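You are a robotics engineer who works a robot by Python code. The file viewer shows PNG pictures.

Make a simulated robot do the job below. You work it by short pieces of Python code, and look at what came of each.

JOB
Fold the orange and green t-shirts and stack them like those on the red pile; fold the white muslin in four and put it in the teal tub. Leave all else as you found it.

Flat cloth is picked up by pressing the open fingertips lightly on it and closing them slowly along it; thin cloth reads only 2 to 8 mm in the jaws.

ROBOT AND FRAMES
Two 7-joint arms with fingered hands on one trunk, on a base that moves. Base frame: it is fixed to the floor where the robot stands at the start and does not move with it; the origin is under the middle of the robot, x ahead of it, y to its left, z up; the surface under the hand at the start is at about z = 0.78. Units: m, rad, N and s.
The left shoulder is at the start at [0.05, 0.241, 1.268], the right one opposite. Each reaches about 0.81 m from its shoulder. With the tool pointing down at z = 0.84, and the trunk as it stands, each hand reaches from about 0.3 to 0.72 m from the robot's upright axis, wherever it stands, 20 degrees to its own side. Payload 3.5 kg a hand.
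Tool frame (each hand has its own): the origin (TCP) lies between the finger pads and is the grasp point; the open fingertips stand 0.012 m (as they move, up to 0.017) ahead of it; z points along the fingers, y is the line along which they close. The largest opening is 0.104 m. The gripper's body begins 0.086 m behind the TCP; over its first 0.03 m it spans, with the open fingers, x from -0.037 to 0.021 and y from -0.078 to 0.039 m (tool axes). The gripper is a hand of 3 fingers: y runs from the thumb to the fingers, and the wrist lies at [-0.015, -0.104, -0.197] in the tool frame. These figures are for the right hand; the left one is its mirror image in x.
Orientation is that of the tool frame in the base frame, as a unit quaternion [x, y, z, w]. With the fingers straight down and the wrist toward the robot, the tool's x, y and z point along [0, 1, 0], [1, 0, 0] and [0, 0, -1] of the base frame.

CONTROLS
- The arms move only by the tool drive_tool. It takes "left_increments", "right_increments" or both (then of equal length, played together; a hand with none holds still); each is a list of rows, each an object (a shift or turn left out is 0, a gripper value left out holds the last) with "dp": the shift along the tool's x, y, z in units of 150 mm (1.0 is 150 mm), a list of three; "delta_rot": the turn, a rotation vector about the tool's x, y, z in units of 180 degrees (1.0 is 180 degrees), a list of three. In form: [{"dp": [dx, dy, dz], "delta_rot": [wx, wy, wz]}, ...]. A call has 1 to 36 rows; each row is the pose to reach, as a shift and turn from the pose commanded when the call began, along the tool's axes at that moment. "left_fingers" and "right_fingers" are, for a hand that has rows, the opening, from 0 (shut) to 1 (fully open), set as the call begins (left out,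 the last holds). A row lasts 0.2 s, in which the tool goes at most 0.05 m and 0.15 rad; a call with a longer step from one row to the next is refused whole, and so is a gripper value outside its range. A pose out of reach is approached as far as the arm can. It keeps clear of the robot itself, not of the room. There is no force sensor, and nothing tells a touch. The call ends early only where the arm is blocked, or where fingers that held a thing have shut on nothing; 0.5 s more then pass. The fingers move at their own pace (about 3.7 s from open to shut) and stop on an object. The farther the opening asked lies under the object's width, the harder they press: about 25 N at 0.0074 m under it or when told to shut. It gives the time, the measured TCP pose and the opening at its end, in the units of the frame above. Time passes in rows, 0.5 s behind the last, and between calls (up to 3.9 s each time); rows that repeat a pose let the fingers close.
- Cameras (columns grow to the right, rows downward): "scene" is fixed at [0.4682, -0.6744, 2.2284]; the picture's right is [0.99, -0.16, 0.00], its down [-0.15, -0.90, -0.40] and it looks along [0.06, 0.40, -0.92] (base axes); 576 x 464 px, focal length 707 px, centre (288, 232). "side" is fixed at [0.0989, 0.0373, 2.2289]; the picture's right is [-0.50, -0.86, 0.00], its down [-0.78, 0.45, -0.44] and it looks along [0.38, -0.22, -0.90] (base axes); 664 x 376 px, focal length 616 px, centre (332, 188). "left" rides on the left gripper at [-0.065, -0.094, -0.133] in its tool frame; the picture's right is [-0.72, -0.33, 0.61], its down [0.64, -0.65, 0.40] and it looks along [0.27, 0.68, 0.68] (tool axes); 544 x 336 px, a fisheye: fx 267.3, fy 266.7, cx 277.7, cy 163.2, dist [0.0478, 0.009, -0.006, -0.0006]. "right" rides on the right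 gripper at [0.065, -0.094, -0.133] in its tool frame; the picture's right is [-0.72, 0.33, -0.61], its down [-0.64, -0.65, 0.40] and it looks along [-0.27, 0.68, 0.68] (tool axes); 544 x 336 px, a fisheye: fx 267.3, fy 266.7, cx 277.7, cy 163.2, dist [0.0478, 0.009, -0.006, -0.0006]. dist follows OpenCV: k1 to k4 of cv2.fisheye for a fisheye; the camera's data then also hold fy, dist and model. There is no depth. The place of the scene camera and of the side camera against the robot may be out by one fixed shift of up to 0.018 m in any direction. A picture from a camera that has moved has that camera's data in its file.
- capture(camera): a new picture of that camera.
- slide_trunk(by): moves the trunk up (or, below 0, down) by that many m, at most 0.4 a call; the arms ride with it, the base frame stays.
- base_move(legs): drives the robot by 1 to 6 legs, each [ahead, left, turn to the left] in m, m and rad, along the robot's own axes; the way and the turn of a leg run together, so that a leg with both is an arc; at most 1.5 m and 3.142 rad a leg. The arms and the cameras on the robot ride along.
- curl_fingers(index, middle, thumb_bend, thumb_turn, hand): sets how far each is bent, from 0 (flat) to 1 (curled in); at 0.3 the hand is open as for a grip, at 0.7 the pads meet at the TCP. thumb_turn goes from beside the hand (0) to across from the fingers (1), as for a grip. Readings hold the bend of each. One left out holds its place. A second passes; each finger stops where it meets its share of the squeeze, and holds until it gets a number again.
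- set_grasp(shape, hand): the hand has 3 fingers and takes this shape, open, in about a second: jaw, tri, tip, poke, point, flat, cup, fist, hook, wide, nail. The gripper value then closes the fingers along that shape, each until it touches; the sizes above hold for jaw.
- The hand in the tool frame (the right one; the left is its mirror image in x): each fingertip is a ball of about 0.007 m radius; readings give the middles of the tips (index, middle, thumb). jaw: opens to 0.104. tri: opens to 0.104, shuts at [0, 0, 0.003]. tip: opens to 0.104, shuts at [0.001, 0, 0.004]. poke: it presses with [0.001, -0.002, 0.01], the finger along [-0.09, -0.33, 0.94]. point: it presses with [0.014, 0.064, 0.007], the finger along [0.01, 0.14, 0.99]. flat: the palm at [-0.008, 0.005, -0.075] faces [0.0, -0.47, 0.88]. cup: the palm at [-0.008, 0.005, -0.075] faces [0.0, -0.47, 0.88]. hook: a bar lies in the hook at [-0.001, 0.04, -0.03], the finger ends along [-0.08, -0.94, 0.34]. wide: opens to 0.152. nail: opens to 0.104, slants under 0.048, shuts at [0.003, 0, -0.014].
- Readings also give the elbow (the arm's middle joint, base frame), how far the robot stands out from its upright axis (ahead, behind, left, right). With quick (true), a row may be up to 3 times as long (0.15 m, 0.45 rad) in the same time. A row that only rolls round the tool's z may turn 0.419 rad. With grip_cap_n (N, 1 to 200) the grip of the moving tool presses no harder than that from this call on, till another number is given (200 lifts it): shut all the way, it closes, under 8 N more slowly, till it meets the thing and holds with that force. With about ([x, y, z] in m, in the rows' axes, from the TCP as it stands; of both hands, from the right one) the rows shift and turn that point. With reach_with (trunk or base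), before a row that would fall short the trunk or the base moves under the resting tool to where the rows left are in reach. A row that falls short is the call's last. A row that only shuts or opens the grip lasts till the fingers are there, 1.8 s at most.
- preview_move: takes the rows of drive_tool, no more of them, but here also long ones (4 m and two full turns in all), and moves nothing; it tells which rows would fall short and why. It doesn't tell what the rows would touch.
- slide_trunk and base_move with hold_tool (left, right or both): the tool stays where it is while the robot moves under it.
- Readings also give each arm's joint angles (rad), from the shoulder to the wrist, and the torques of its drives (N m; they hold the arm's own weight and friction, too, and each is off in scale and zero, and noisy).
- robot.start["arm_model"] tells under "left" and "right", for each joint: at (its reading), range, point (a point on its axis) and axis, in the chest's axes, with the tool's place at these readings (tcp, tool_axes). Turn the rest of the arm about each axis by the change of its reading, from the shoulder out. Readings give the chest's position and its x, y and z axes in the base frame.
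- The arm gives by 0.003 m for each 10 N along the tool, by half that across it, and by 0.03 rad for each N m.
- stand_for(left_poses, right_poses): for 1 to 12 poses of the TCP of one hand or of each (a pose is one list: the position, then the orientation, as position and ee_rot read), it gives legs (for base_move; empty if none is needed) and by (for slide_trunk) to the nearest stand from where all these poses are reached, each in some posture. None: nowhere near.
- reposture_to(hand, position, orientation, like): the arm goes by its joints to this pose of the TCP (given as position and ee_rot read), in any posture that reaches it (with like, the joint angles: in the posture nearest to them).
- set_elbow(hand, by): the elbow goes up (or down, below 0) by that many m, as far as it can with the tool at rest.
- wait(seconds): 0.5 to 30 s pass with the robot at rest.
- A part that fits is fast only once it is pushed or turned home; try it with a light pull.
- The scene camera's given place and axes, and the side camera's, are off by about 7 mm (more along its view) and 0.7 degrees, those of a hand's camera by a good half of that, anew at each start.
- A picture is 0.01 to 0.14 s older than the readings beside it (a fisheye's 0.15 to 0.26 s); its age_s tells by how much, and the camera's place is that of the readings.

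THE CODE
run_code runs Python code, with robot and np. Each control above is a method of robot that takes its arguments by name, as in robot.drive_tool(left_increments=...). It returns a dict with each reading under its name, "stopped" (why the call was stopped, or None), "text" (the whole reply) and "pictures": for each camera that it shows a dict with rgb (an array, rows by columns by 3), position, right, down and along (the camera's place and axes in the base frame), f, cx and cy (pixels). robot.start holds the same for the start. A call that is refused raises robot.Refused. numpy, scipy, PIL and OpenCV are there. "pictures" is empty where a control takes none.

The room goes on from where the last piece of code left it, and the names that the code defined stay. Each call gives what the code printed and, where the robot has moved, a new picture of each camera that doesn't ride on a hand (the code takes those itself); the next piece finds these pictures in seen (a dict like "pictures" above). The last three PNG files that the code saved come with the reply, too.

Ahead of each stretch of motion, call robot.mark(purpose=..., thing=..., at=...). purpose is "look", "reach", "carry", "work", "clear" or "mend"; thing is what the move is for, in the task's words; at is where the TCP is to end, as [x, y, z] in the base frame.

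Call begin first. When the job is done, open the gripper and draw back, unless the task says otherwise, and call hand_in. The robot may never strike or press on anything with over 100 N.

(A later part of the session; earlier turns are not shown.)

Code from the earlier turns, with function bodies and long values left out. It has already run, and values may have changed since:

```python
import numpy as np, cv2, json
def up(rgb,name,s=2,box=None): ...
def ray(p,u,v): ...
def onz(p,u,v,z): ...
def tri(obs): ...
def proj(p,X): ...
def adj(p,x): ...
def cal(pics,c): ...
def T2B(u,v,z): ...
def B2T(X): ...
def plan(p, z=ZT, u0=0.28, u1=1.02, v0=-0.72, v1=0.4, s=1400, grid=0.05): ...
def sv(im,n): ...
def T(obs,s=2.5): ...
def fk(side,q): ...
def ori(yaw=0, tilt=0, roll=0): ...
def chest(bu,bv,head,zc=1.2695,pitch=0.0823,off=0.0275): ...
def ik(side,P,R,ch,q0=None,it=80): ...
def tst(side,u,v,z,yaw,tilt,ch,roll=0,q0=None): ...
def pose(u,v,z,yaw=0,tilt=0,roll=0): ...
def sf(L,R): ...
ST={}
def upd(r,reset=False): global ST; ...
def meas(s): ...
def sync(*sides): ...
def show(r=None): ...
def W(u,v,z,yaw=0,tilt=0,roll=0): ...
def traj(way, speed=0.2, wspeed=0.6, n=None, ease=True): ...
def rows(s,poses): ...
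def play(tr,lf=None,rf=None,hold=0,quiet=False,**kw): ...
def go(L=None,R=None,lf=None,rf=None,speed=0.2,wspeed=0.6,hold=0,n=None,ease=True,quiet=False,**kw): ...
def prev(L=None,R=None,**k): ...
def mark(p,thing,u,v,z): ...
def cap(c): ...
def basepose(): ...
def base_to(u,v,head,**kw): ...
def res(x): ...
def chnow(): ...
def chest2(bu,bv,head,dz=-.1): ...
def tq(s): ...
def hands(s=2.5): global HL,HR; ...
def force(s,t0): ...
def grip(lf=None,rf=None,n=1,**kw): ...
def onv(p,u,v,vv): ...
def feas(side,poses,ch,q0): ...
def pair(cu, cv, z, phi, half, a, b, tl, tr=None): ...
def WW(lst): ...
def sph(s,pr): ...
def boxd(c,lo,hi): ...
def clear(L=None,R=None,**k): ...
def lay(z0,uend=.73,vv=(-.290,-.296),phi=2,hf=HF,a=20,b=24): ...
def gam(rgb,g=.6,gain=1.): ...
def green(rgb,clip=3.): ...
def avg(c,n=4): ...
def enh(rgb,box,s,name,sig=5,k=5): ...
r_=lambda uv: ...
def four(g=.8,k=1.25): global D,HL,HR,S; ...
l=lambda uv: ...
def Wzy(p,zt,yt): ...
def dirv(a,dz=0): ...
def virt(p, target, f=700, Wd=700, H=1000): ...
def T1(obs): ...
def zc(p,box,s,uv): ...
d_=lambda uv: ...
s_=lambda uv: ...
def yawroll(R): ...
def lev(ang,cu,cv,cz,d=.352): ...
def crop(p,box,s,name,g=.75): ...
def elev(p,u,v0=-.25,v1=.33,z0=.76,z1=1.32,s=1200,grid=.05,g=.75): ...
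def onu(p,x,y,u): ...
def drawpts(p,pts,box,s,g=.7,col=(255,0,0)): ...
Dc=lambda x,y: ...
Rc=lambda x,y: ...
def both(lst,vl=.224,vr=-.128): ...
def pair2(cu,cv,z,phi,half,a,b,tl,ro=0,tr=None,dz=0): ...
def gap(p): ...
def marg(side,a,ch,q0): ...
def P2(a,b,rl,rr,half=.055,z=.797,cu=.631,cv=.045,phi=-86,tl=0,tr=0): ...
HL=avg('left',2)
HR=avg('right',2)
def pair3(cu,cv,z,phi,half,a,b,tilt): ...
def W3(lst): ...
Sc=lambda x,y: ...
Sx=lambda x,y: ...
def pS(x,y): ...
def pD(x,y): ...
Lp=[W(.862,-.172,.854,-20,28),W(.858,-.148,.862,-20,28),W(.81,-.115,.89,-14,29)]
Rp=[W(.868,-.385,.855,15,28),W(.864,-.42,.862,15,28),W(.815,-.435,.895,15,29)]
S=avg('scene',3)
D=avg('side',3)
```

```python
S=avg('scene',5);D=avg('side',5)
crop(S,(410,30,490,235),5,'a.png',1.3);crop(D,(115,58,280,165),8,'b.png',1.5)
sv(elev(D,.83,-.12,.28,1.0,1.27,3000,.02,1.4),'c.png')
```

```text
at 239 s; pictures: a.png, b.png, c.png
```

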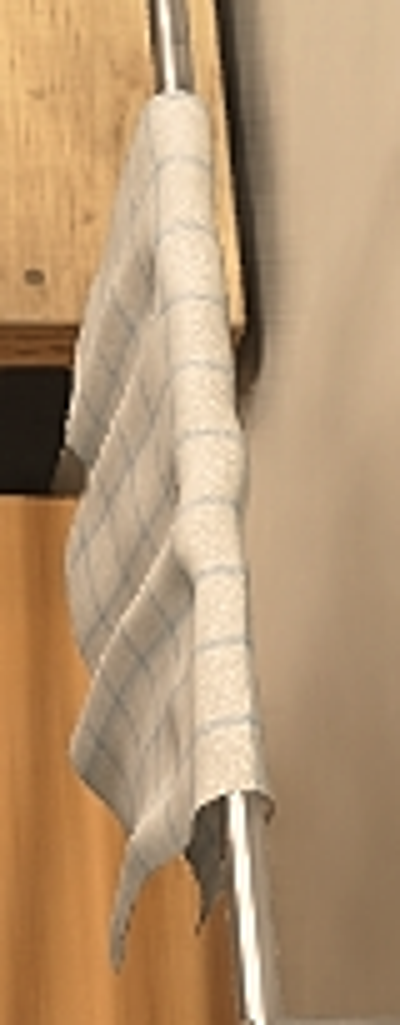

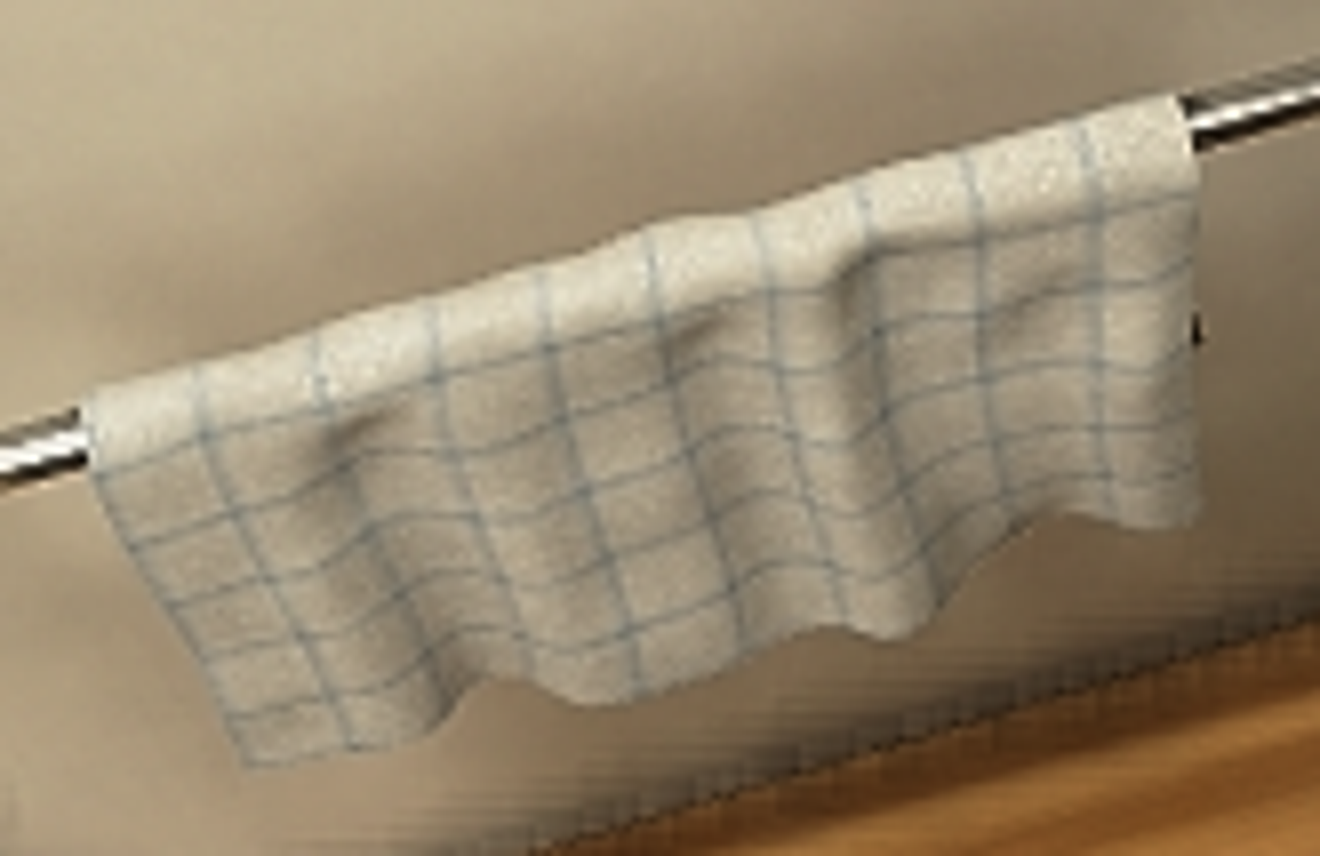

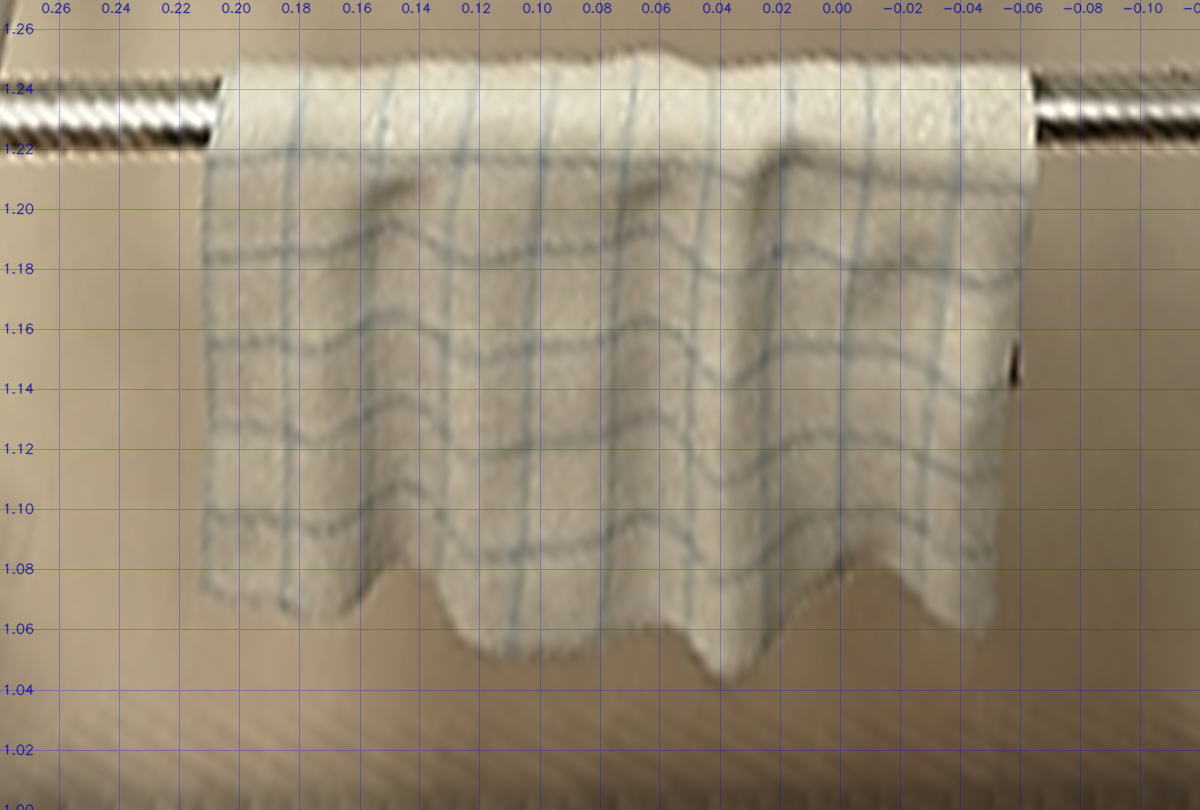

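```python
Sm=lambda x,y:(S,410+x/5-.5,30+y/5-.5)
Dm=lambda x,y:(D,115+x/8-.5,58+y/8-.5)
print('R corner',T1([Sm(118,972),Dm(1190,525)]),T1([Sm(118,972),Dm(1190,525),(HL,133/2.5-.5,270/2.5-.5)]))
print('valley',T1([Sm(135,832),Dm(1060,512)]),'bulge',T1([Sm(72,755),Dm(895,640)]),'Lbulge',T1([Sm(66,440),Dm(400,745)]))
print('back corner',T1([Sm(200,935),(HL,85/2.5-.5,140/2.5-.5)]))
print('R edge top',T1([Sm(192,812),Dm(1198,195)]),'L edge top',T1([Sm(148,105),Dm(98,478)]))
for bb in[(.187,.04,0),(.16,.05,0),(.13,.05,0)]:
    ch=chest2(*bb);print(bb)
    for tl in(100,115,130):
        for s,v,q0 in(('left',.19,[1.,.3,-.6,1.2,-.5,-.5,1.]),('right',-.03,[1.,.3,-.6,1.2,-.5,-.5,1.])):
            best=None
            for q_ in(q0,ST[s+'_joint angles'],[.6,.2,0,1.4,0,0,1.5]):
                r_=marg(s,(.825,v,1.085,0,tl,0),ch,q_)
                print('  ',tl,s,'e%.3f m%.2f'%r_[:2],r_[2].round(2),'elb',r_[3][3].round(2),'wr',r_[3][5].round(2))
```

```text
R corner (array([ 0.8311, -0.0472,  1.0567]), array([0., 0.])) (array([ 0.8302, -0.0496,  1.0608]), array([0.0005, 0.003 , 0.0034]))
valley (array([ 0.83  , -0.0103,  1.0898]), array([0.0043, 0.0043])) bulge (array([0.819 , 0.0393, 1.0609]), array([0.0005, 0.0005])) Lbulge (array([0.8238, 0.1722, 1.0699]), array([0.002, 0.002]))
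back corner (array([ 0.8478, -0.0609,  1.1168]), array([0.001, 0.001]))
R edge top (array([ 0.8236, -0.0632,  1.2147]), array([0.0007, 0.0007])) L edge top (array([0.8262, 0.2095, 1.2212]), array([0.0006, 0.0006]))
(0.187, 0.04, 0)
   100 left e0.000 m0.71 [ 0.62  0.3  -0.63  1.58 -2.05 -0.8   2.23] elb [0.41 0.35 0.91] wr [0.65 0.21 0.95]
   100 left e0.000 m0.70 [ 1.06  0.57 -1.35  1.58 -1.5  -1.31  2.11] elb [0.48 0.42 1.  ] wr [0.65 0.21 0.95]
   100 left e0.000 m0.04 [ 0.46 -0.37  0.15  1.58 -0.58  0.58  0.26] elb [0.37 0.18 0.9 ] wr [0.65 0.21 0.95]
   100 right e0.000 m0.54 [ 0.69  0.14 -0.75  1.47 -2.05 -0.87  2.11] elb [ 0.43 -0.22  0.92] wr [ 0.65 -0.05  0.95]
   100 right e0.000 m0.03 [ 0.46 -0.38 -0.08  1.47 -0.19  0.59 -0.21] elb [ 0.38 -0.09  0.91] wr [ 0.65 -0.05  0.95]
   100 right e0.000 m0.03 [ 0.46 -0.37 -0.09  1.47 -0.19  0.59 -0.21] elb [ 0.38 -0.09  0.91] wr [ 0.65 -0.05  0.95]
   115 left e0.000 m0.50 [ 0.77  0.28 -0.78  1.24 -2.26 -1.18  2.51] elb [0.45 0.34 0.94] wr [0.69 0.21 0.91]
   115 left e0.000 m0.50 [ 1.08  0.44 -1.39  1.24 -1.74 -1.51  2.35] elb [0.49 0.38 1.  ] wr [0.69 0.21 0.91]
   115 left e0.000 m0.05 [ 0.6  -0.35  0.26  1.24 -0.49  1.04  0.14] elb [0.41 0.18 0.92] wr [0.69 0.21 0.91]
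   115 right e0.000 m0.50 [ 0.83  0.1  -0.87  1.11 -2.27 -1.23  2.4 ] elb [ 0.47 -0.21  0.94] wr [ 0.69 -0.05  0.91]
   115 right e0.000 m0.03 [ 0.62 -0.38  0.04  1.11 -0.29  1.06 -0.15] elb [ 0.41 -0.09  0.93] wr [ 0.69 -0.05  0.91]
   115 right e0.000 m0.02 [ 0.62 -0.38  0.05  1.11 -0.3   1.07 -0.14] elb [ 0.41 -0.09  0.93] wr [ 0.69 -0.05  0.91]
   130 left e0.000 m0.29 [ 0.98  0.14 -0.92  0.73 -2.32 -1.63  2.71] elb [0.5  0.3  0.97] wr [0.74 0.21 0.88]
   130 left e0.000 m0.22 [ 1.13  0.21 -1.4   0.73 -1.88 -1.78  2.62] elb [0.51 0.32 1.  ] wr [0.74 0.21 0.88]
   130 left e0.000 m0.12 [ 0.86 -0.28  0.39  0.72 -0.48  1.55  0.04] elb [0.47 0.21 0.96] wr [0.74 0.21 0.88]
   130 right e0.000 m0.20 [ 1.15 -0.06 -1.39  0.44 -1.9  -1.8   2.63] elb [ 0.52 -0.15  1.01] wr [ 0.74 -0.05  0.88]
   130 right e0.000 m0.12 [ 0.97 -0.29  0.04  0.44 -0.18  1.65 -0.24] elb [ 0.49 -0.12  0.99] wr [ 0.74 -0.05  0.88]
   130 right e0.000 m0.05 [ 0.98 -0.35  0.35  0.44 -0.48  1.67 -0.18] elb [ 0.49 -0.11  0.99] wr [ 0.74 -0.05  0.88]
(0.16, 0.05, 0)
   100 left e0.000 m0.66 [ 0.71  0.26 -0.67  1.44 -2.06 -0.83  2.28] elb [0.41 0.35 0.93] wr [0.65 0.21 0.95]
   100 left e0.000 m0.73 [ 1.1   0.49 -1.35  1.44 -1.5  -1.28  2.17] elb [0.47 0.41 1.01] wr [0.65 0.21 0.95]
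   100 left e0.000 m0.02 [ 0.55 -0.38  0.18  1.44 -0.57  0.62  0.2 ] elb [0.37 0.18 0.92] wr [0.65 0.21 0.95]
   100 right e0.000 m0.54 [ 0.76  0.14 -0.75  1.35 -2.05 -0.88  2.19] elb [ 0.42 -0.21  0.93] wr [ 0.65 -0.05  0.95]
   100 right e0.000 m0.03 [ 0.56 -0.37 -0.01  1.35 -0.24  0.62 -0.15] elb [ 0.37 -0.08  0.92] wr [ 0.65 -0.05  0.95]
   100 right e0.000 m0.02 [ 0.56 -0.38 -0.    1.35 -0.25  0.63 -0.14] elb [ 0.37 -0.08  0.92] wr [ 0.65 -0.05  0.95]
   115 left e0.000 m0.45 [ 0.87  0.22 -0.84  1.06 -2.23 -1.24  2.55] elb [0.45 0.34 0.95] wr [0.69 0.21 0.91]
   115 left e0.000 m0.50 [ 1.12  0.34 -1.39  1.06 -1.74 -1.5   2.44] elb [0.48 0.36 1.  ] wr [0.69 0.21 0.91]
   115 left e0.000 m0.05 [ 0.72 -0.35  0.31  1.06 -0.5   1.11  0.09] elb [0.41 0.19 0.94] wr [0.69 0.21 0.91]
   115 right e0.000 m0.48 [ 0.92  0.08 -0.89  0.95 -2.23 -1.28  2.49] elb [ 0.46 -0.19  0.96] wr [ 0.69 -0.05  0.91]
   115 right e0.000 m0.03 [ 0.74 -0.37  0.13  0.95 -0.32  1.13 -0.12] elb [ 0.42 -0.09  0.95] wr [ 0.69 -0.05  0.91]
   115 right e0.000 m0.02 [ 0.74 -0.38  0.16  0.95 -0.36  1.13 -0.1 ] elb [ 0.42 -0.08  0.95] wr [ 0.69 -0.05  0.91]
   130 left e0.004 m0.11 [ 1.19 -0.06 -1.41  0.19 -1.81 -1.83  2.89] elb [0.5  0.25 1.02] wr [0.74 0.21 0.88]
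   130 left e0.004 m0.11 [ 1.19 -0.06 -1.41  0.19 -1.81 -1.83  2.89] elb [0.5  0.25 1.02] wr [0.74 0.21 0.88]
   130 left e0.004 m0.14 [ 1.12 -0.14 -0.05  0.18 -0.01  1.76 -0.15] elb [0.5  0.25 1.02] wr [0.74 0.21 0.88]
   130 right e0.015 m0.21 [ 1.18 -0.08 -1.44  0.35 -1.83 -1.8   2.7 ] elb [ 0.49 -0.14  1.01] wr [ 0.72 -0.05  0.88]
   130 right e0.015 m0.02 [ 1.18 -0.24 -0.17  0.05  0.09  1.81 -0.26] elb [ 0.5  -0.11  1.04] wr [ 0.73 -0.05  0.89]
   130 right e0.016 m0.02 [ 1.18 -0.25  0.07  0.05 -0.15  1.81 -0.26] elb [ 0.5  -0.12  1.04] wr [ 0.73 -0.05  0.89]
(0.13, 0.05, 0)
   100 left e0.000 m0.64 [ 0.81  0.23 -0.71  1.27 -2.07 -0.87  2.36] elb [0.41 0.34 0.94] wr [0.65 0.21 0.95]
   100 left e0.000 m0.74 [ 1.14  0.42 -1.34  1.27 -1.52 -1.24  2.27] elb [0.45 0.39 1.01] wr [0.65 0.21 0.95]
   100 left e0.000 m0.03 [ 0.67 -0.38  0.25  1.27 -0.57  0.68  0.18] elb [0.37 0.19 0.93] wr [0.65 0.21 0.95]
   100 right e0.000 m0.51 [ 0.86  0.1  -0.77  1.18 -2.07 -0.92  2.29] elb [ 0.42 -0.2   0.95] wr [ 0.65 -0.05  0.95]
   100 right e0.000 m0.02 [ 0.68 -0.38  0.06  1.18 -0.26  0.69 -0.14] elb [ 0.37 -0.08  0.94] wr [ 0.65 -0.05  0.95]
   100 right e0.000 m0.02 [ 0.68 -0.38  0.06  1.18 -0.27  0.69 -0.14] elb [ 0.37 -0.08  0.94] wr [ 0.65 -0.05  0.95]
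   115 left e0.000 m0.34 [ 0.98  0.14 -0.86  0.81 -2.24 -1.3   2.66] elb [0.44 0.31 0.98] wr [0.69 0.21 0.91]
   115 left e0.000 m0.43 [ 1.17  0.23 -1.39  0.81 -1.73 -1.5   2.57] elb [0.46 0.33 1.01] wr [0.69 0.21 0.91]
   115 left e0.000 m0.08 [ 0.87 -0.32  0.39  0.81 -0.52  1.2   0.05] elb [0.42 0.21 0.97] wr [0.69 0.21 0.91]
   115 right e0.000 m0.39 [ 1.04 -0.01 -0.91  0.66 -2.23 -1.36  2.61] elb [ 0.45 -0.16  0.99] wr [ 0.69 -0.05  0.91]
   115 right e0.000 m0.08 [ 0.92 -0.33  0.17  0.65 -0.28  1.25 -0.17] elb [ 0.42 -0.1   0.98] wr [ 0.69 -0.05  0.91]
   115 right e0.000 m0.02 [ 0.93 -0.38  0.35  0.65 -0.47  1.27 -0.11] elb [ 0.42 -0.09  0.98] wr [ 0.69 -0.05  0.91]
   130 left e0.028 m0.19 [ 1.19  0.02 -1.35  0.35 -1.89 -1.76  2.81] elb [0.47 0.27 1.02] wr [0.71 0.21 0.89]
   130 left e0.026 m0.24 [ 1.2   0.07 -1.43  0.44 -1.82 -1.75  2.76] elb [0.47 0.28 1.02] wr [0.71 0.21 0.89]
   130 left e0.028 m0.21 [ 1.06 -0.2   0.32  0.37 -0.36  1.63 -0.08] elb [0.46 0.24 1.  ] wr [0.71 0.21 0.89]
   130 right e0.038 m0.02 [ 1.22 -0.21 -1.32  0.05 -1.92 -1.79  2.86] elb [ 0.46 -0.1   1.03] wr [ 0.7  -0.05  0.89]
   130 right e0.035 m0.18 [ 1.02 -0.22 -0.08  0.43 -0.03  1.57 -0.25] elb [ 0.45 -0.12  1.  ] wr [ 0.7  -0.06  0.9 ]
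   130 right e0.038 m0.11 [ 1.05 -0.29  0.28  0.39 -0.35  1.6  -0.18] elb [ 0.45 -0.11  1.  ] wr [ 0.7  -0.06  0.9 ]
at 239 s; pictures: none, as the robot has not moved
```

```python
print('scale',[B2T(onz(S,x,y,z)).round(3) for x,y,z in((266,33,.9),(372,33,.9),(266,20,.95),(372,20,.95))])
def viabase(p,tb):
    # pose now that ends at table pose p once the base stands at tb
    bu,bv,bh=basepose();d=np.radians(bh-tb[2]);x_,y_=p[0]-tb[0],p[1]-tb[1]
    return (bu+x_*np.cos(d)-y_*np.sin(d),bv+x_*np.sin(d)+y_*np.cos(d),p[2],p[3]+bh-tb[2],p[4])
TB=(.187,.02,0)
pl=viabase((.755,.194,1.055,0,115),TB);pr=viabase((.755,-.03,1.045,0,115),TB);print(np.round(pl,3),np.round(pr,3))
Lp=[W(.765,-.06,.94,-13,60),W(*pl)];Rp=[W(.76,-.36,.965,5,55),W(*pr)]
clear(Lp,Rp);prev(Lp,Rp)
ch=chnow();tr=traj({'left':Lp,'right':Rp})
for s in tr:
    q=np.array(ST[s+'_joint angles'])
    for k,(P,R) in enumerate(tr[s]):
        q,e,pts=ik(s,P,R,ch,q,it=12)
        if k%3==2 or k==len(tr[s])-1: print(s,round(e,4),q.round(2),pts[3].round(2),pts[5].round(2))
```

```text
scale [array([0.506, 0.505, 0.9  ]), array([0.753, 0.51 , 0.9  ]), array([0.507, 0.501, 0.95 ]), array([0.747, 0.506, 0.95 ])]
[  0.783   0.024   1.055 -12.74  115.   ] [  0.733  -0.195   1.045 -12.74  115.   ]
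15 {'hands': (0.043, 14), 'l muslin': (0.016, 14)}
15 rows: every row is in reach
left fingertips at the last pose, as now bent (base frame): [[0.771, -0.122, 1.065], [0.777, -0.106, 1.065], [0.781, -0.118, 1.048]]
right fingertips at the last pose, as now bent (base frame): [[0.689, -0.317, 1.055], [0.682, -0.333, 1.055], [0.693, -0.325, 1.038]]
left 0.0 [ 0.92  0.46 -1.29  1.91 -0.55 -1.31  1.42] [0.54 0.26 0.97] [ 0.57 -0.02  0.98]
left 0.0 [ 0.7   0.53 -1.19  1.95 -1.07 -1.19  1.57] [0.49 0.29 0.94] [0.55 0.01 0.94]
left 0.0 [ 0.61  0.56 -1.11  1.87 -1.5  -1.14  1.84] [0.47 0.3  0.93] [0.57 0.04 0.91]
left 0.0 [ 0.66  0.58 -1.11  1.71 -1.81 -1.27  2.12] [0.48 0.31 0.94] [0.6  0.06 0.88]
left 0.0 [ 0.79  0.57 -1.17  1.51 -1.96 -1.46  2.3 ] [0.51 0.29 0.96] [0.65 0.07 0.88]
right 0.0 [ 0.79  0.86 -0.77  1.68  0.37 -0.29  0.66] [ 0.3  -0.52  1.01] [ 0.57 -0.44  1.01]
right 0.0 [ 0.39  0.5  -0.34  1.9  -0.16 -0.28  0.69] [ 0.27 -0.43  0.91] [ 0.53 -0.37  0.98]
right 0.0 [ 0.22 -0.   -0.13  1.87 -0.52  0.12  0.5 ] [ 0.26 -0.28  0.87] [ 0.53 -0.3   0.94]
right 0.0001 [ 0.24 -0.23 -0.15  1.64 -0.19  0.63 -0.08] [ 0.28 -0.22  0.88] [ 0.56 -0.23  0.9 ]
right 0.0 [ 0.43 -0.14 -0.44  1.29  0.23  1.11 -0.52] [ 0.33 -0.25  0.89] [ 0.6  -0.18  0.87]
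at 239 s; pictures: scene, side
```

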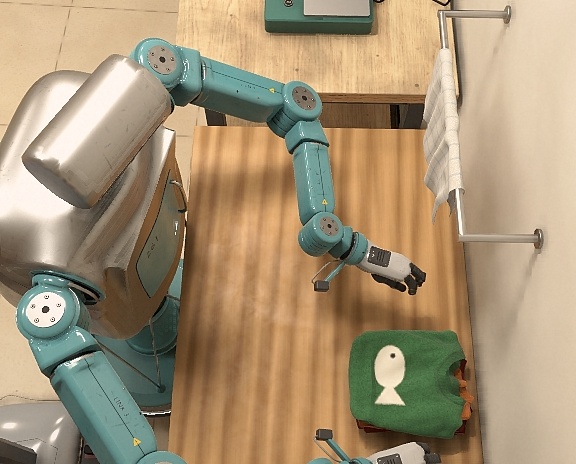

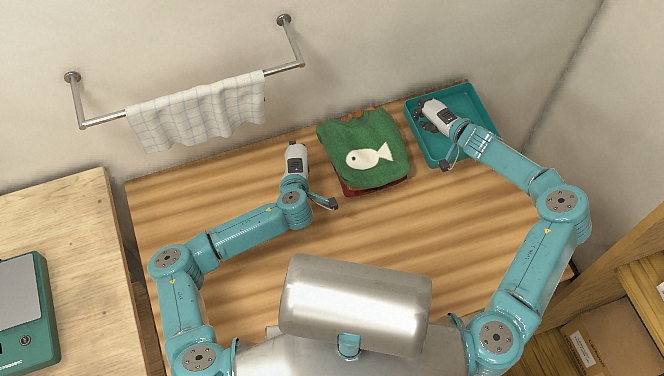

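```python
TB=(.135,.02,0)
pl=viabase((.685,.19,1.055,0,72),TB);pr=viabase((.685,-.045,1.05,0,72),TB);print(np.round(pl,3),np.round(pr,3))
Lp=[W(.77,-.06,.955,-13,48),W(*pl)];Rp=[W(.765,-.37,.97,6,47),W(*pr)]
clear(Lp,Rp);prev(Lp,Rp)
mark('reach','white muslin',.685,.19,1.055)
go(Lp,Rp,lf=.6,rf=.6,speed=.18)
base_to(*TB);show()
four(1.3,1.0)
```

```text
[  0.764   0.024   1.055 -12.74   72.   ] [  0.713  -0.205   1.05  -12.74   72.   ]
9 {'hands': (0.053, 8), 'l muslin': (0.016, 5)}
9 rows: every row is in reach
left fingertips at the last pose, as now bent (base frame): [[0.759, -0.121, 1.063], [0.765, -0.105, 1.063], [0.756, -0.112, 1.045]]
right fingertips at the last pose, as now bent (base frame): [[0.672, -0.326, 1.058], [0.666, -0.342, 1.058], [0.664, -0.329, 1.04]]
t 241.8 stopped None
  left T [0.7639 0.0239 1.0552] d [-0.5  0.   0.2] drot [-0.    -0.005  0.002] open 0.0608 elb [0.53 0.37 1.03] q [ 1.04  0.87 -1.4   2.26 -0.91 -1.36  1.65]
  right T [ 0.7122 -0.205   1.0503] d [-0.4  0.3  0.3] drot [-0.003 -0.005  0.001] open 0.0616 elb [ 0.3  -0.33  0.88] q [ 0.43  0.17 -0.77  2.1  -1.17 -0.88  1.09]
base [0.135 0.017 0.094] None
t 243.2 stopped None
  left T [0.6844 0.1891 1.0556] d [0. 0. 0.] drot [0. 0. 0.] open 0.0608 elb [0.38 0.47 1.03] q [ 1.04  0.87 -1.4   2.26 -0.9  -1.36  1.65]
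  right T [ 0.6837 -0.0455  1.0507] d [0. 0. 0.] drot [0. 0. 0.] open 0.0616 elb [ 0.31 -0.25  0.88] q [ 0.43  0.18 -0.77  2.1  -1.17 -0.88  1.09]
at 243 s; pictures: scene, side, a.png, b.png
```

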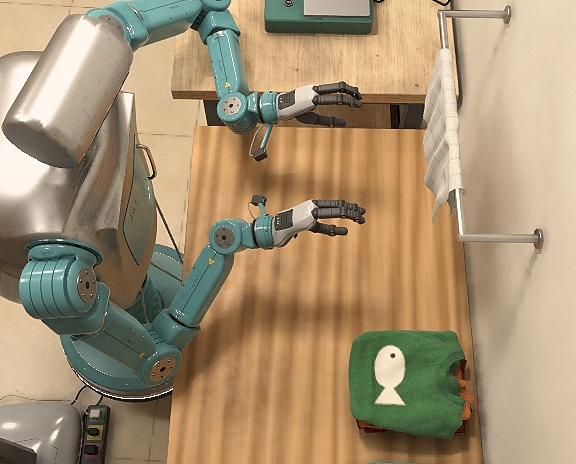

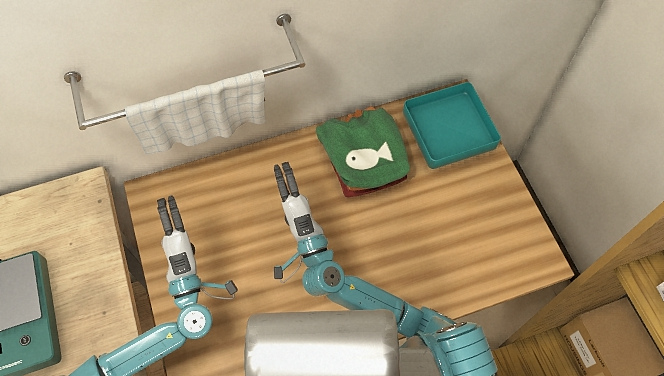

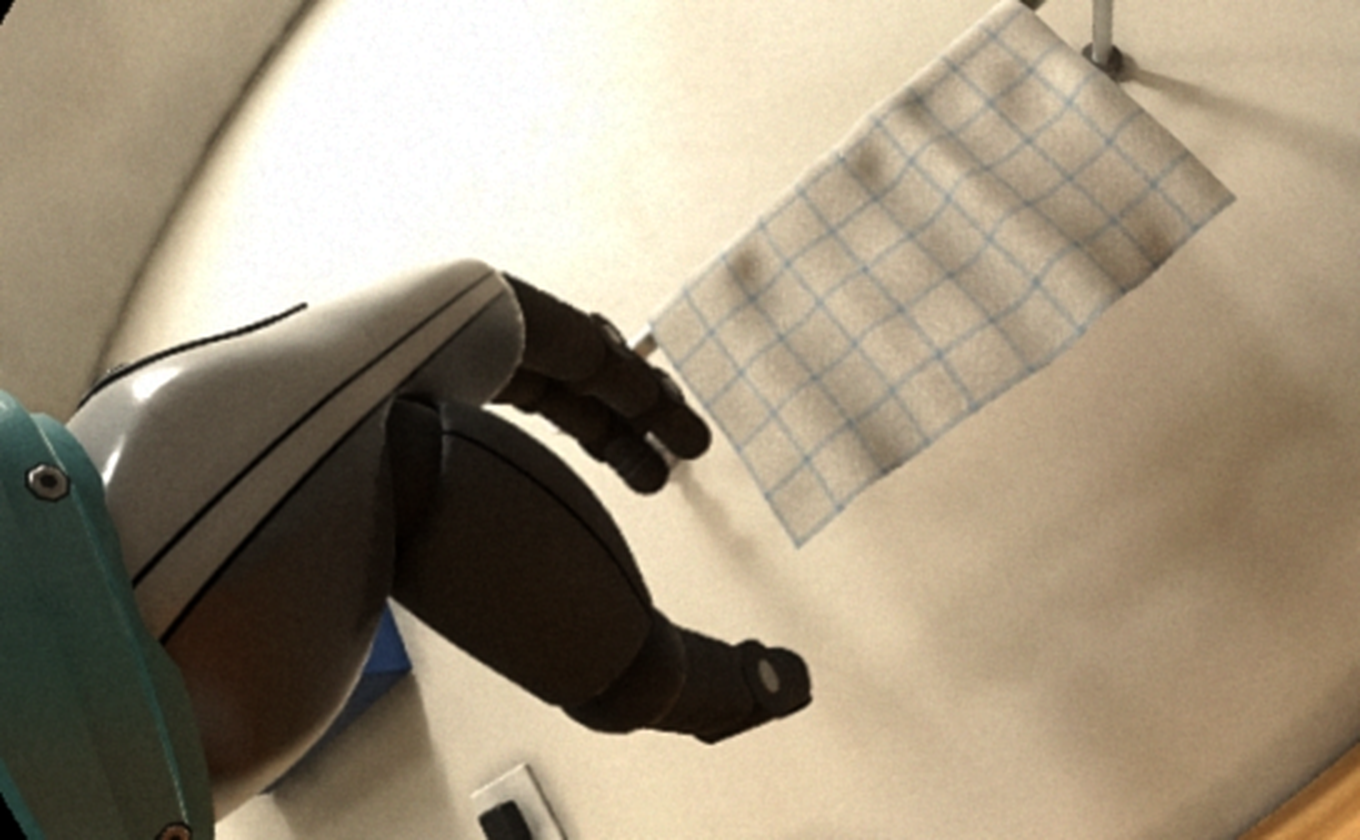

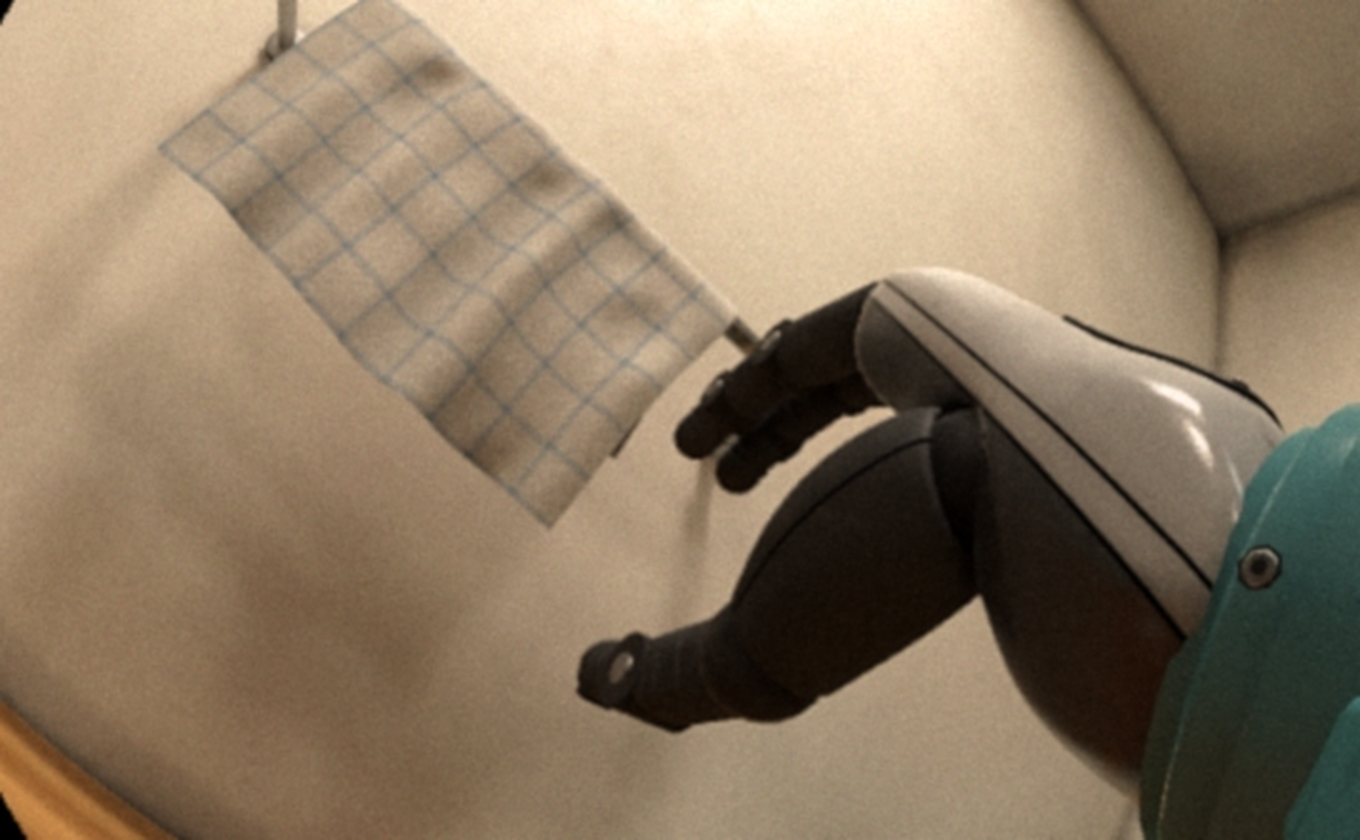

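```python
Lq=lambda x,y:(HL,x/2.5-.5,y/2.5-.5)
Rq=lambda x,y:(HR,x/2.5-.5,y/2.5-.5)
for n,a,b,d_ in[('L corner',(799,547),(160,149),(248,768)),('L edge1',(842,512),(196,180),(352,748)),('L node11',(808,465),(243,139),(336,697)),('R corner',(1237,199),(550,528),(1190,525)),('R edge1',(1188,228),(513,494),(1110,518)),('R node11',(1155,186),(547,444),(1105,480)),('R edge2',(1152,270),(470,457),(1015,530))]:
    print(n,T1([Lq(*a),Rq(*b)]),T1([Lq(*a),Rq(*b),Dm(*d_)]))
print('back corner',T1([Rq(613,457),Sm(200,935)]))
print(ST['left_fingertips'],ST['right_fingertips'])
```

```text
L corner (array([0.8275, 0.2103, 1.0697]), array([0.0006, 0.0006])) (array([0.8318, 0.2126, 1.0707]), array([0.0011, 0.0007, 0.0006]))
L edge1 (array([0.8259, 0.1835, 1.0705]), array([0.0011, 0.0011])) (array([0.8285, 0.1849, 1.0711]), array([0.0013, 0.0011, 0.0007]))
L node11 (array([0.8239, 0.1831, 1.0988]), array([0.002, 0.002])) (array([0.8263, 0.1836, 1.0995]), array([0.0021, 0.0021, 0.0008]))
R corner (array([ 0.823 , -0.0484,  1.0582]), array([0.0007, 0.0007])) (array([ 0.8281, -0.0492,  1.0593]), array([0.0021, 0.0009, 0.0025]))
R edge1 (array([ 0.8398, -0.0281,  1.0654]), array([0.0014, 0.0014])) (array([ 0.8357, -0.0266,  1.0646]), array([0.0015, 0.0015, 0.0003]))
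R node11 (array([ 0.8198, -0.0232,  1.0877]), array([0.0006, 0.0006])) (array([ 0.8302, -0.0266,  1.0908]), array([0.0018, 0.0018, 0.0005]))
R edge2 (array([ 0.8432, -0.001 ,  1.0651]), array([0.0003, 0.0003])) (array([ 0.8406, -0.0005,  1.0645]), array([0.0006, 0.0005, 0.0002]))
back corner (array([ 0.8478, -0.0594,  1.1146]), array([0.0004, 0.0004]))
[[-0.0063, 0.0382, 0.0041], [0.0109, 0.0385, 0.0036], [0.0, -0.0389, 0.0029]] [[0.0062, 0.0386, 0.0039], [-0.0101, 0.0381, 0.0037], [0.0003, -0.0385, 0.0029]]
at 243 s; pictures: none, as the robot has not moved
```

```python
def simarm(L=None,R=None,every=3,**k):
    way={}
    if L: way['left']=L
    if R: way['right']=R
    ch=chnow();tr=traj(way,**k)
    for s in tr:
        q=np.array(ST[s+'_joint angles'])
        for i,(P,R_) in enumerate(tr[s]):
            q,e,pts=ik(s,P,R_,ch,q,it=12)
            if i%every==every-1 or i==len(tr[s])-1: print(s,round(e,4),q.round(2),'elb',pts[3].round(2),'wr',pts[5].round(2))
vl,vr=.193,-.031
Lp=[W(.765,.192,1.068,0,95),W(.815,vl,1.082,0,112),W(.826,vl,1.098,0,115),W(.824,vl,1.123,0,115)]
Rp=[W(.765,-.036,1.06,0,95),W(.818,vr,1.074,0,112),W(.831,vr,1.09,0,115),W(.828,vr,1.116,0,115)]
clear(Lp,Rp);prev(Lp,Rp);simarm(Lp,Rp,2)
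```

```text
8 {'hands': (0.042, 7), 'l muslin': (-0.015, 6), 'l rail': (0.056, 7), 'r muslin': (-0.02, 6)}
8 rows: every row is in reach
left fingertips at the last pose, as now bent (base frame): [[0.832, 0.038, 1.159], [0.835, 0.055, 1.159], [0.864, 0.038, 1.089]]
right fingertips at the last pose, as now bent (base frame): [[0.798, -0.171, 1.153], [0.795, -0.188, 1.152], [0.828, -0.183, 1.082]]
left 0.0 [ 0.93  0.78 -1.26  2.02 -1.17 -1.22  1.8 ] elb [0.38 0.45 1.01] wr [0.51 0.21 0.98]
left 0.0 [ 0.92  0.62 -1.19  1.65 -1.53 -1.18  2.11] elb [0.4  0.41 0.99] wr [0.58 0.21 0.94]
left 0.0001 [ 1.03  0.43 -1.23  1.17 -1.79 -1.35  2.45] elb [0.44 0.36 0.99] wr [0.66 0.21 0.91]
left 0.0001 [ 1.15  0.39 -1.26  1.06 -1.78 -1.38  2.51] elb [0.46 0.35 1.01] wr [0.69 0.21 0.94]
right 0.0 [ 0.53  0.19 -0.8   1.86 -1.49 -0.82  1.5 ] elb [ 0.34 -0.26  0.89] wr [ 0.51 -0.06  0.98]
right 0.0 [ 0.77  0.2  -0.97  1.46 -1.8  -1.02  1.99] elb [ 0.4  -0.26  0.93] wr [ 0.58 -0.05  0.94]
right 0.0001 [ 1.04  0.07 -1.19  0.89 -1.89 -1.36  2.38] elb [ 0.45 -0.22  0.98] wr [ 0.66 -0.05  0.91]
right 0.0001 [ 1.19  0.02 -1.3   0.73 -1.81 -1.43  2.45] elb [ 0.47 -0.2   1.02] wr [ 0.69 -0.05  0.94]
at 243 s; pictures: scene, side
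```

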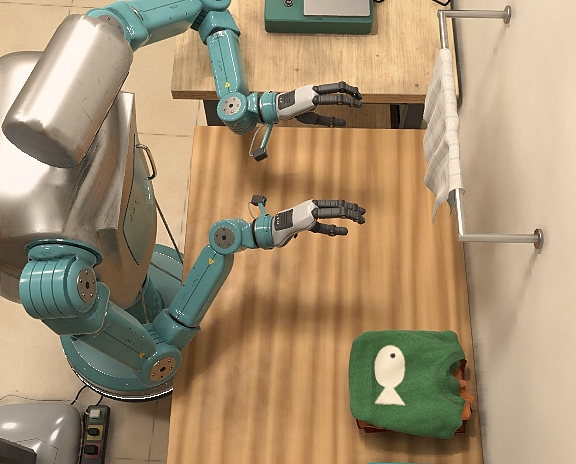

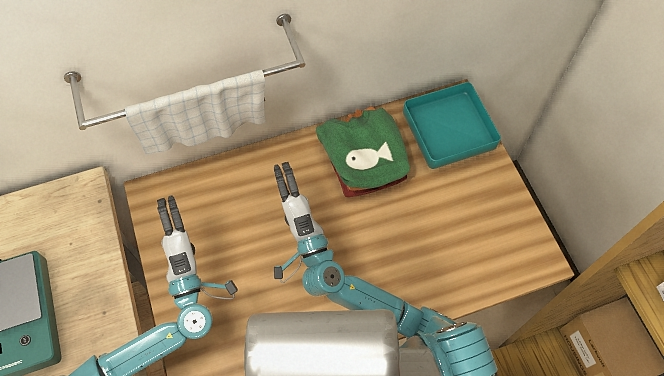

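```python
mark('reach','white muslin',.824,vl,1.123)
go(Lp,Rp,speed=[.14,.09,.05,.05],wspeed=.5)
four(1.0,1.1);S=avg('scene',2);crop(S,(380,30,490,235),5,'c.png',1.0)
```

```text
t 246.3 stopped None
  left T [0.8237 0.1934 1.1226] d [-0.3  0.4 -0.4] drot [ 0.004 -0.005 -0.001] open 0.0608 elb [0.46 0.35 1.03] q [ 1.22  0.41 -1.42  1.06 -1.66 -1.45  2.5 ]
  right T [ 0.8278 -0.0306  1.1154] d [-0.2  0.4 -0.6] drot [ 0.002 -0.003 -0.001] open 0.0616 elb [ 0.47 -0.19  1.01] q [ 1.13 -0.   -1.13  0.73 -1.98 -1.37  2.47]
at 246 s; pictures: scene, side, a.png, b.png, c.png
```

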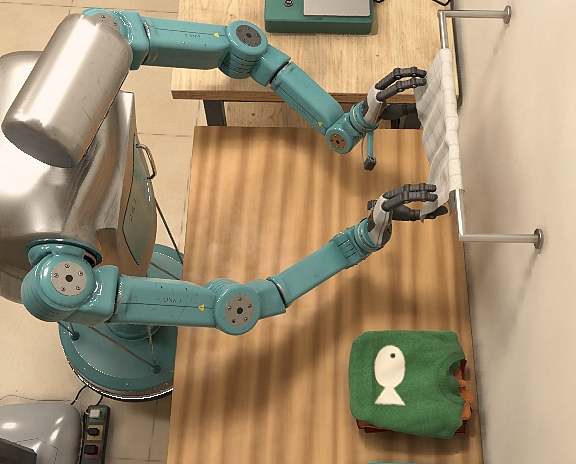

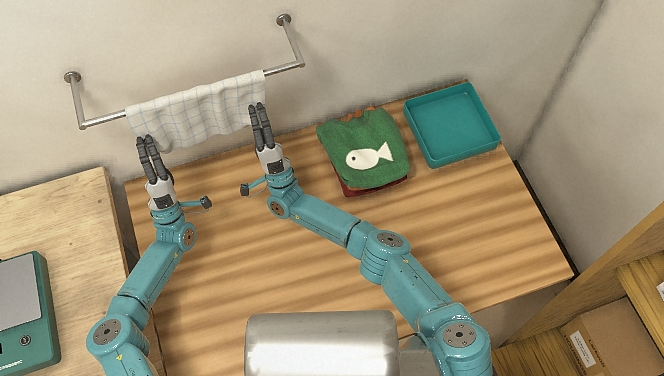

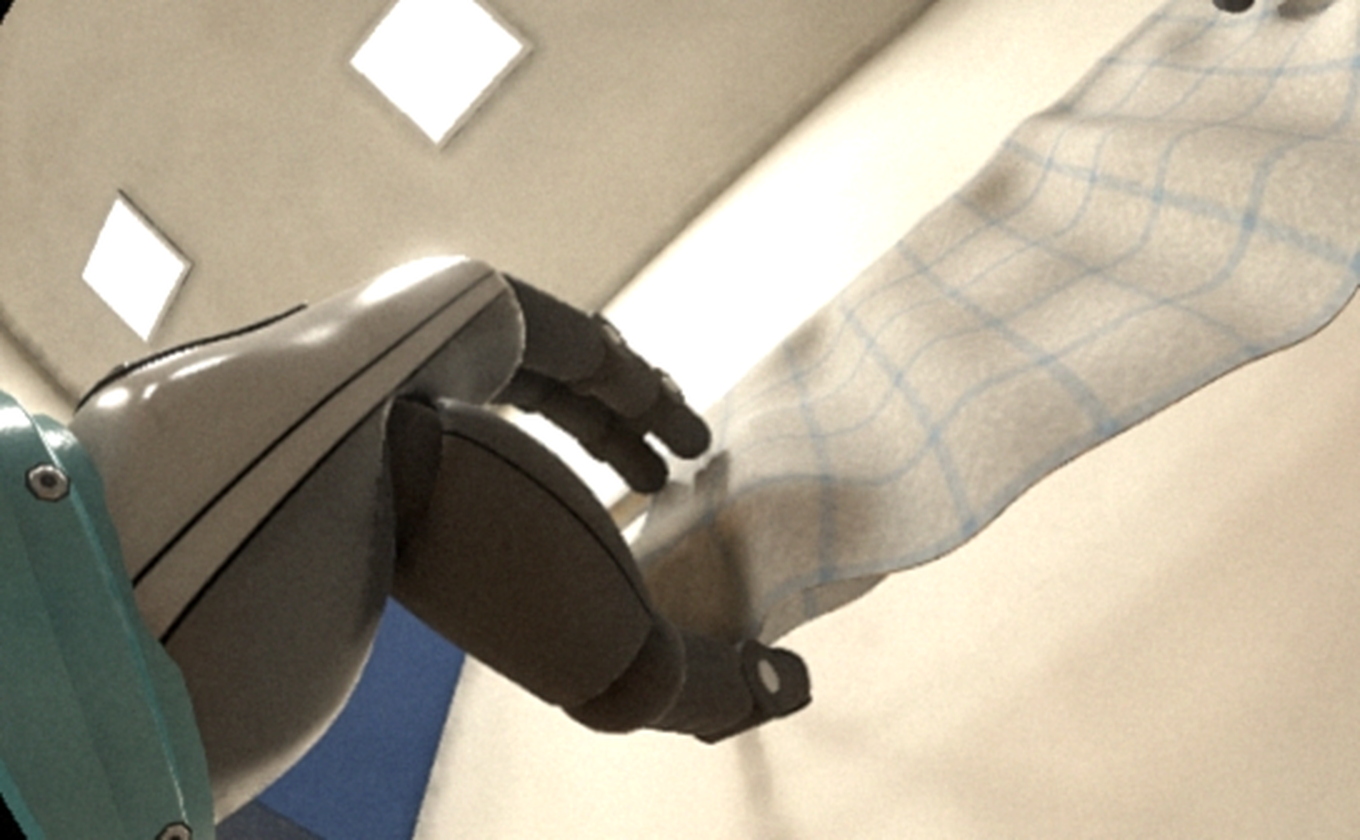

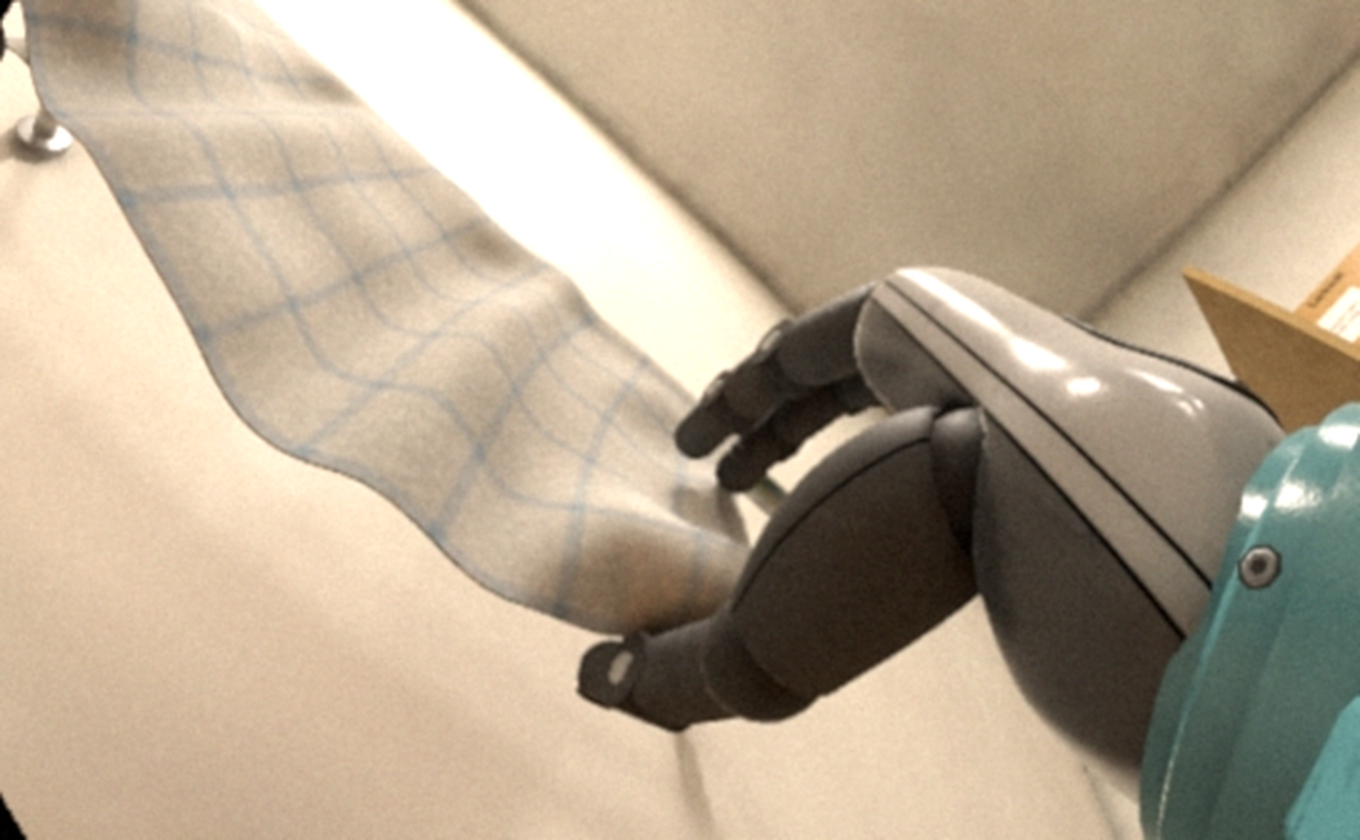

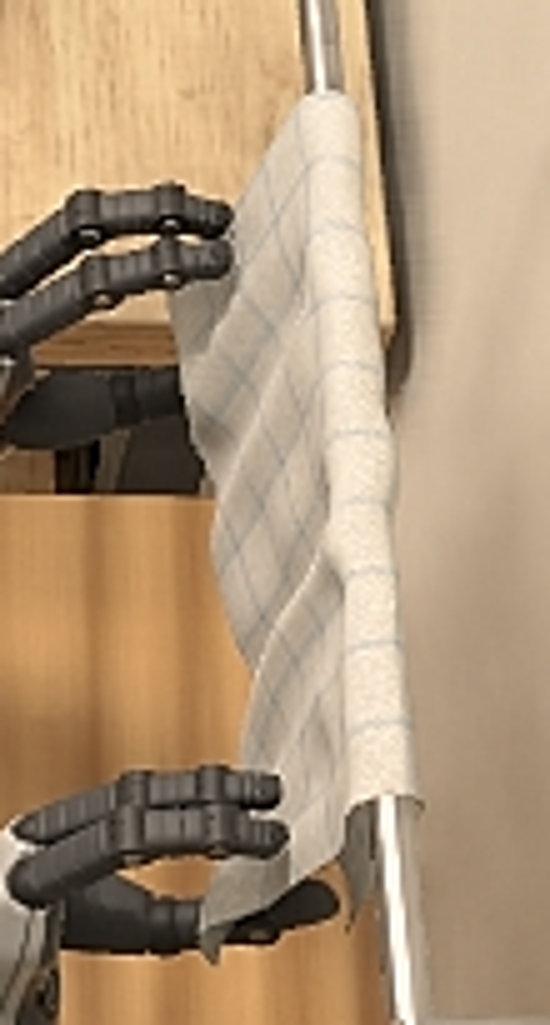

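```python
mark('reach','white muslin',.835,vl,1.097)
go([W(.834,vl,1.097,0,115)],[W(.837,vr,1.09,0,115)],lf=0,rf=0,n=11,ease=False,hold=3,grip_cap_n=14)
print(ST['left_fingertips'],ST['right_fingertips'])
four(1.0,1.1);S=avg('scene',2);crop(S,(380,30,490,235),5,'c.png',1.0)
```

```text
t 249.4 stopped None
  left T [0.8336 0.1932 1.0967] d [-0.4  0.2 -0.3] drot [ 0.004 -0.005 -0.001] open 0.0 elb [0.47 0.33 1.02] q [ 1.2   0.33 -1.43  0.88 -1.68 -1.49  2.6 ]
  right T [ 0.8367 -0.0305  1.0897] d [-0.3  0.5 -0.3] drot [ 0.002 -0.001  0.002] open 0.0 elb [ 0.47 -0.15  1.02] q [ 1.2  -0.15 -1.26  0.35 -1.88 -1.51  2.66]
[[-0.0044, 0.0022, 0.0042], [0.0107, 0.0013, 0.0039], [0.0015, -0.0078, 0.0044]] [[0.0064, 0.0003, 0.0029], [-0.0105, 0.0008, 0.0026], [-0.0001, -0.0084, 0.0037]]
at 251 s; pictures: scene, side, a.png, b.png, c.png
```

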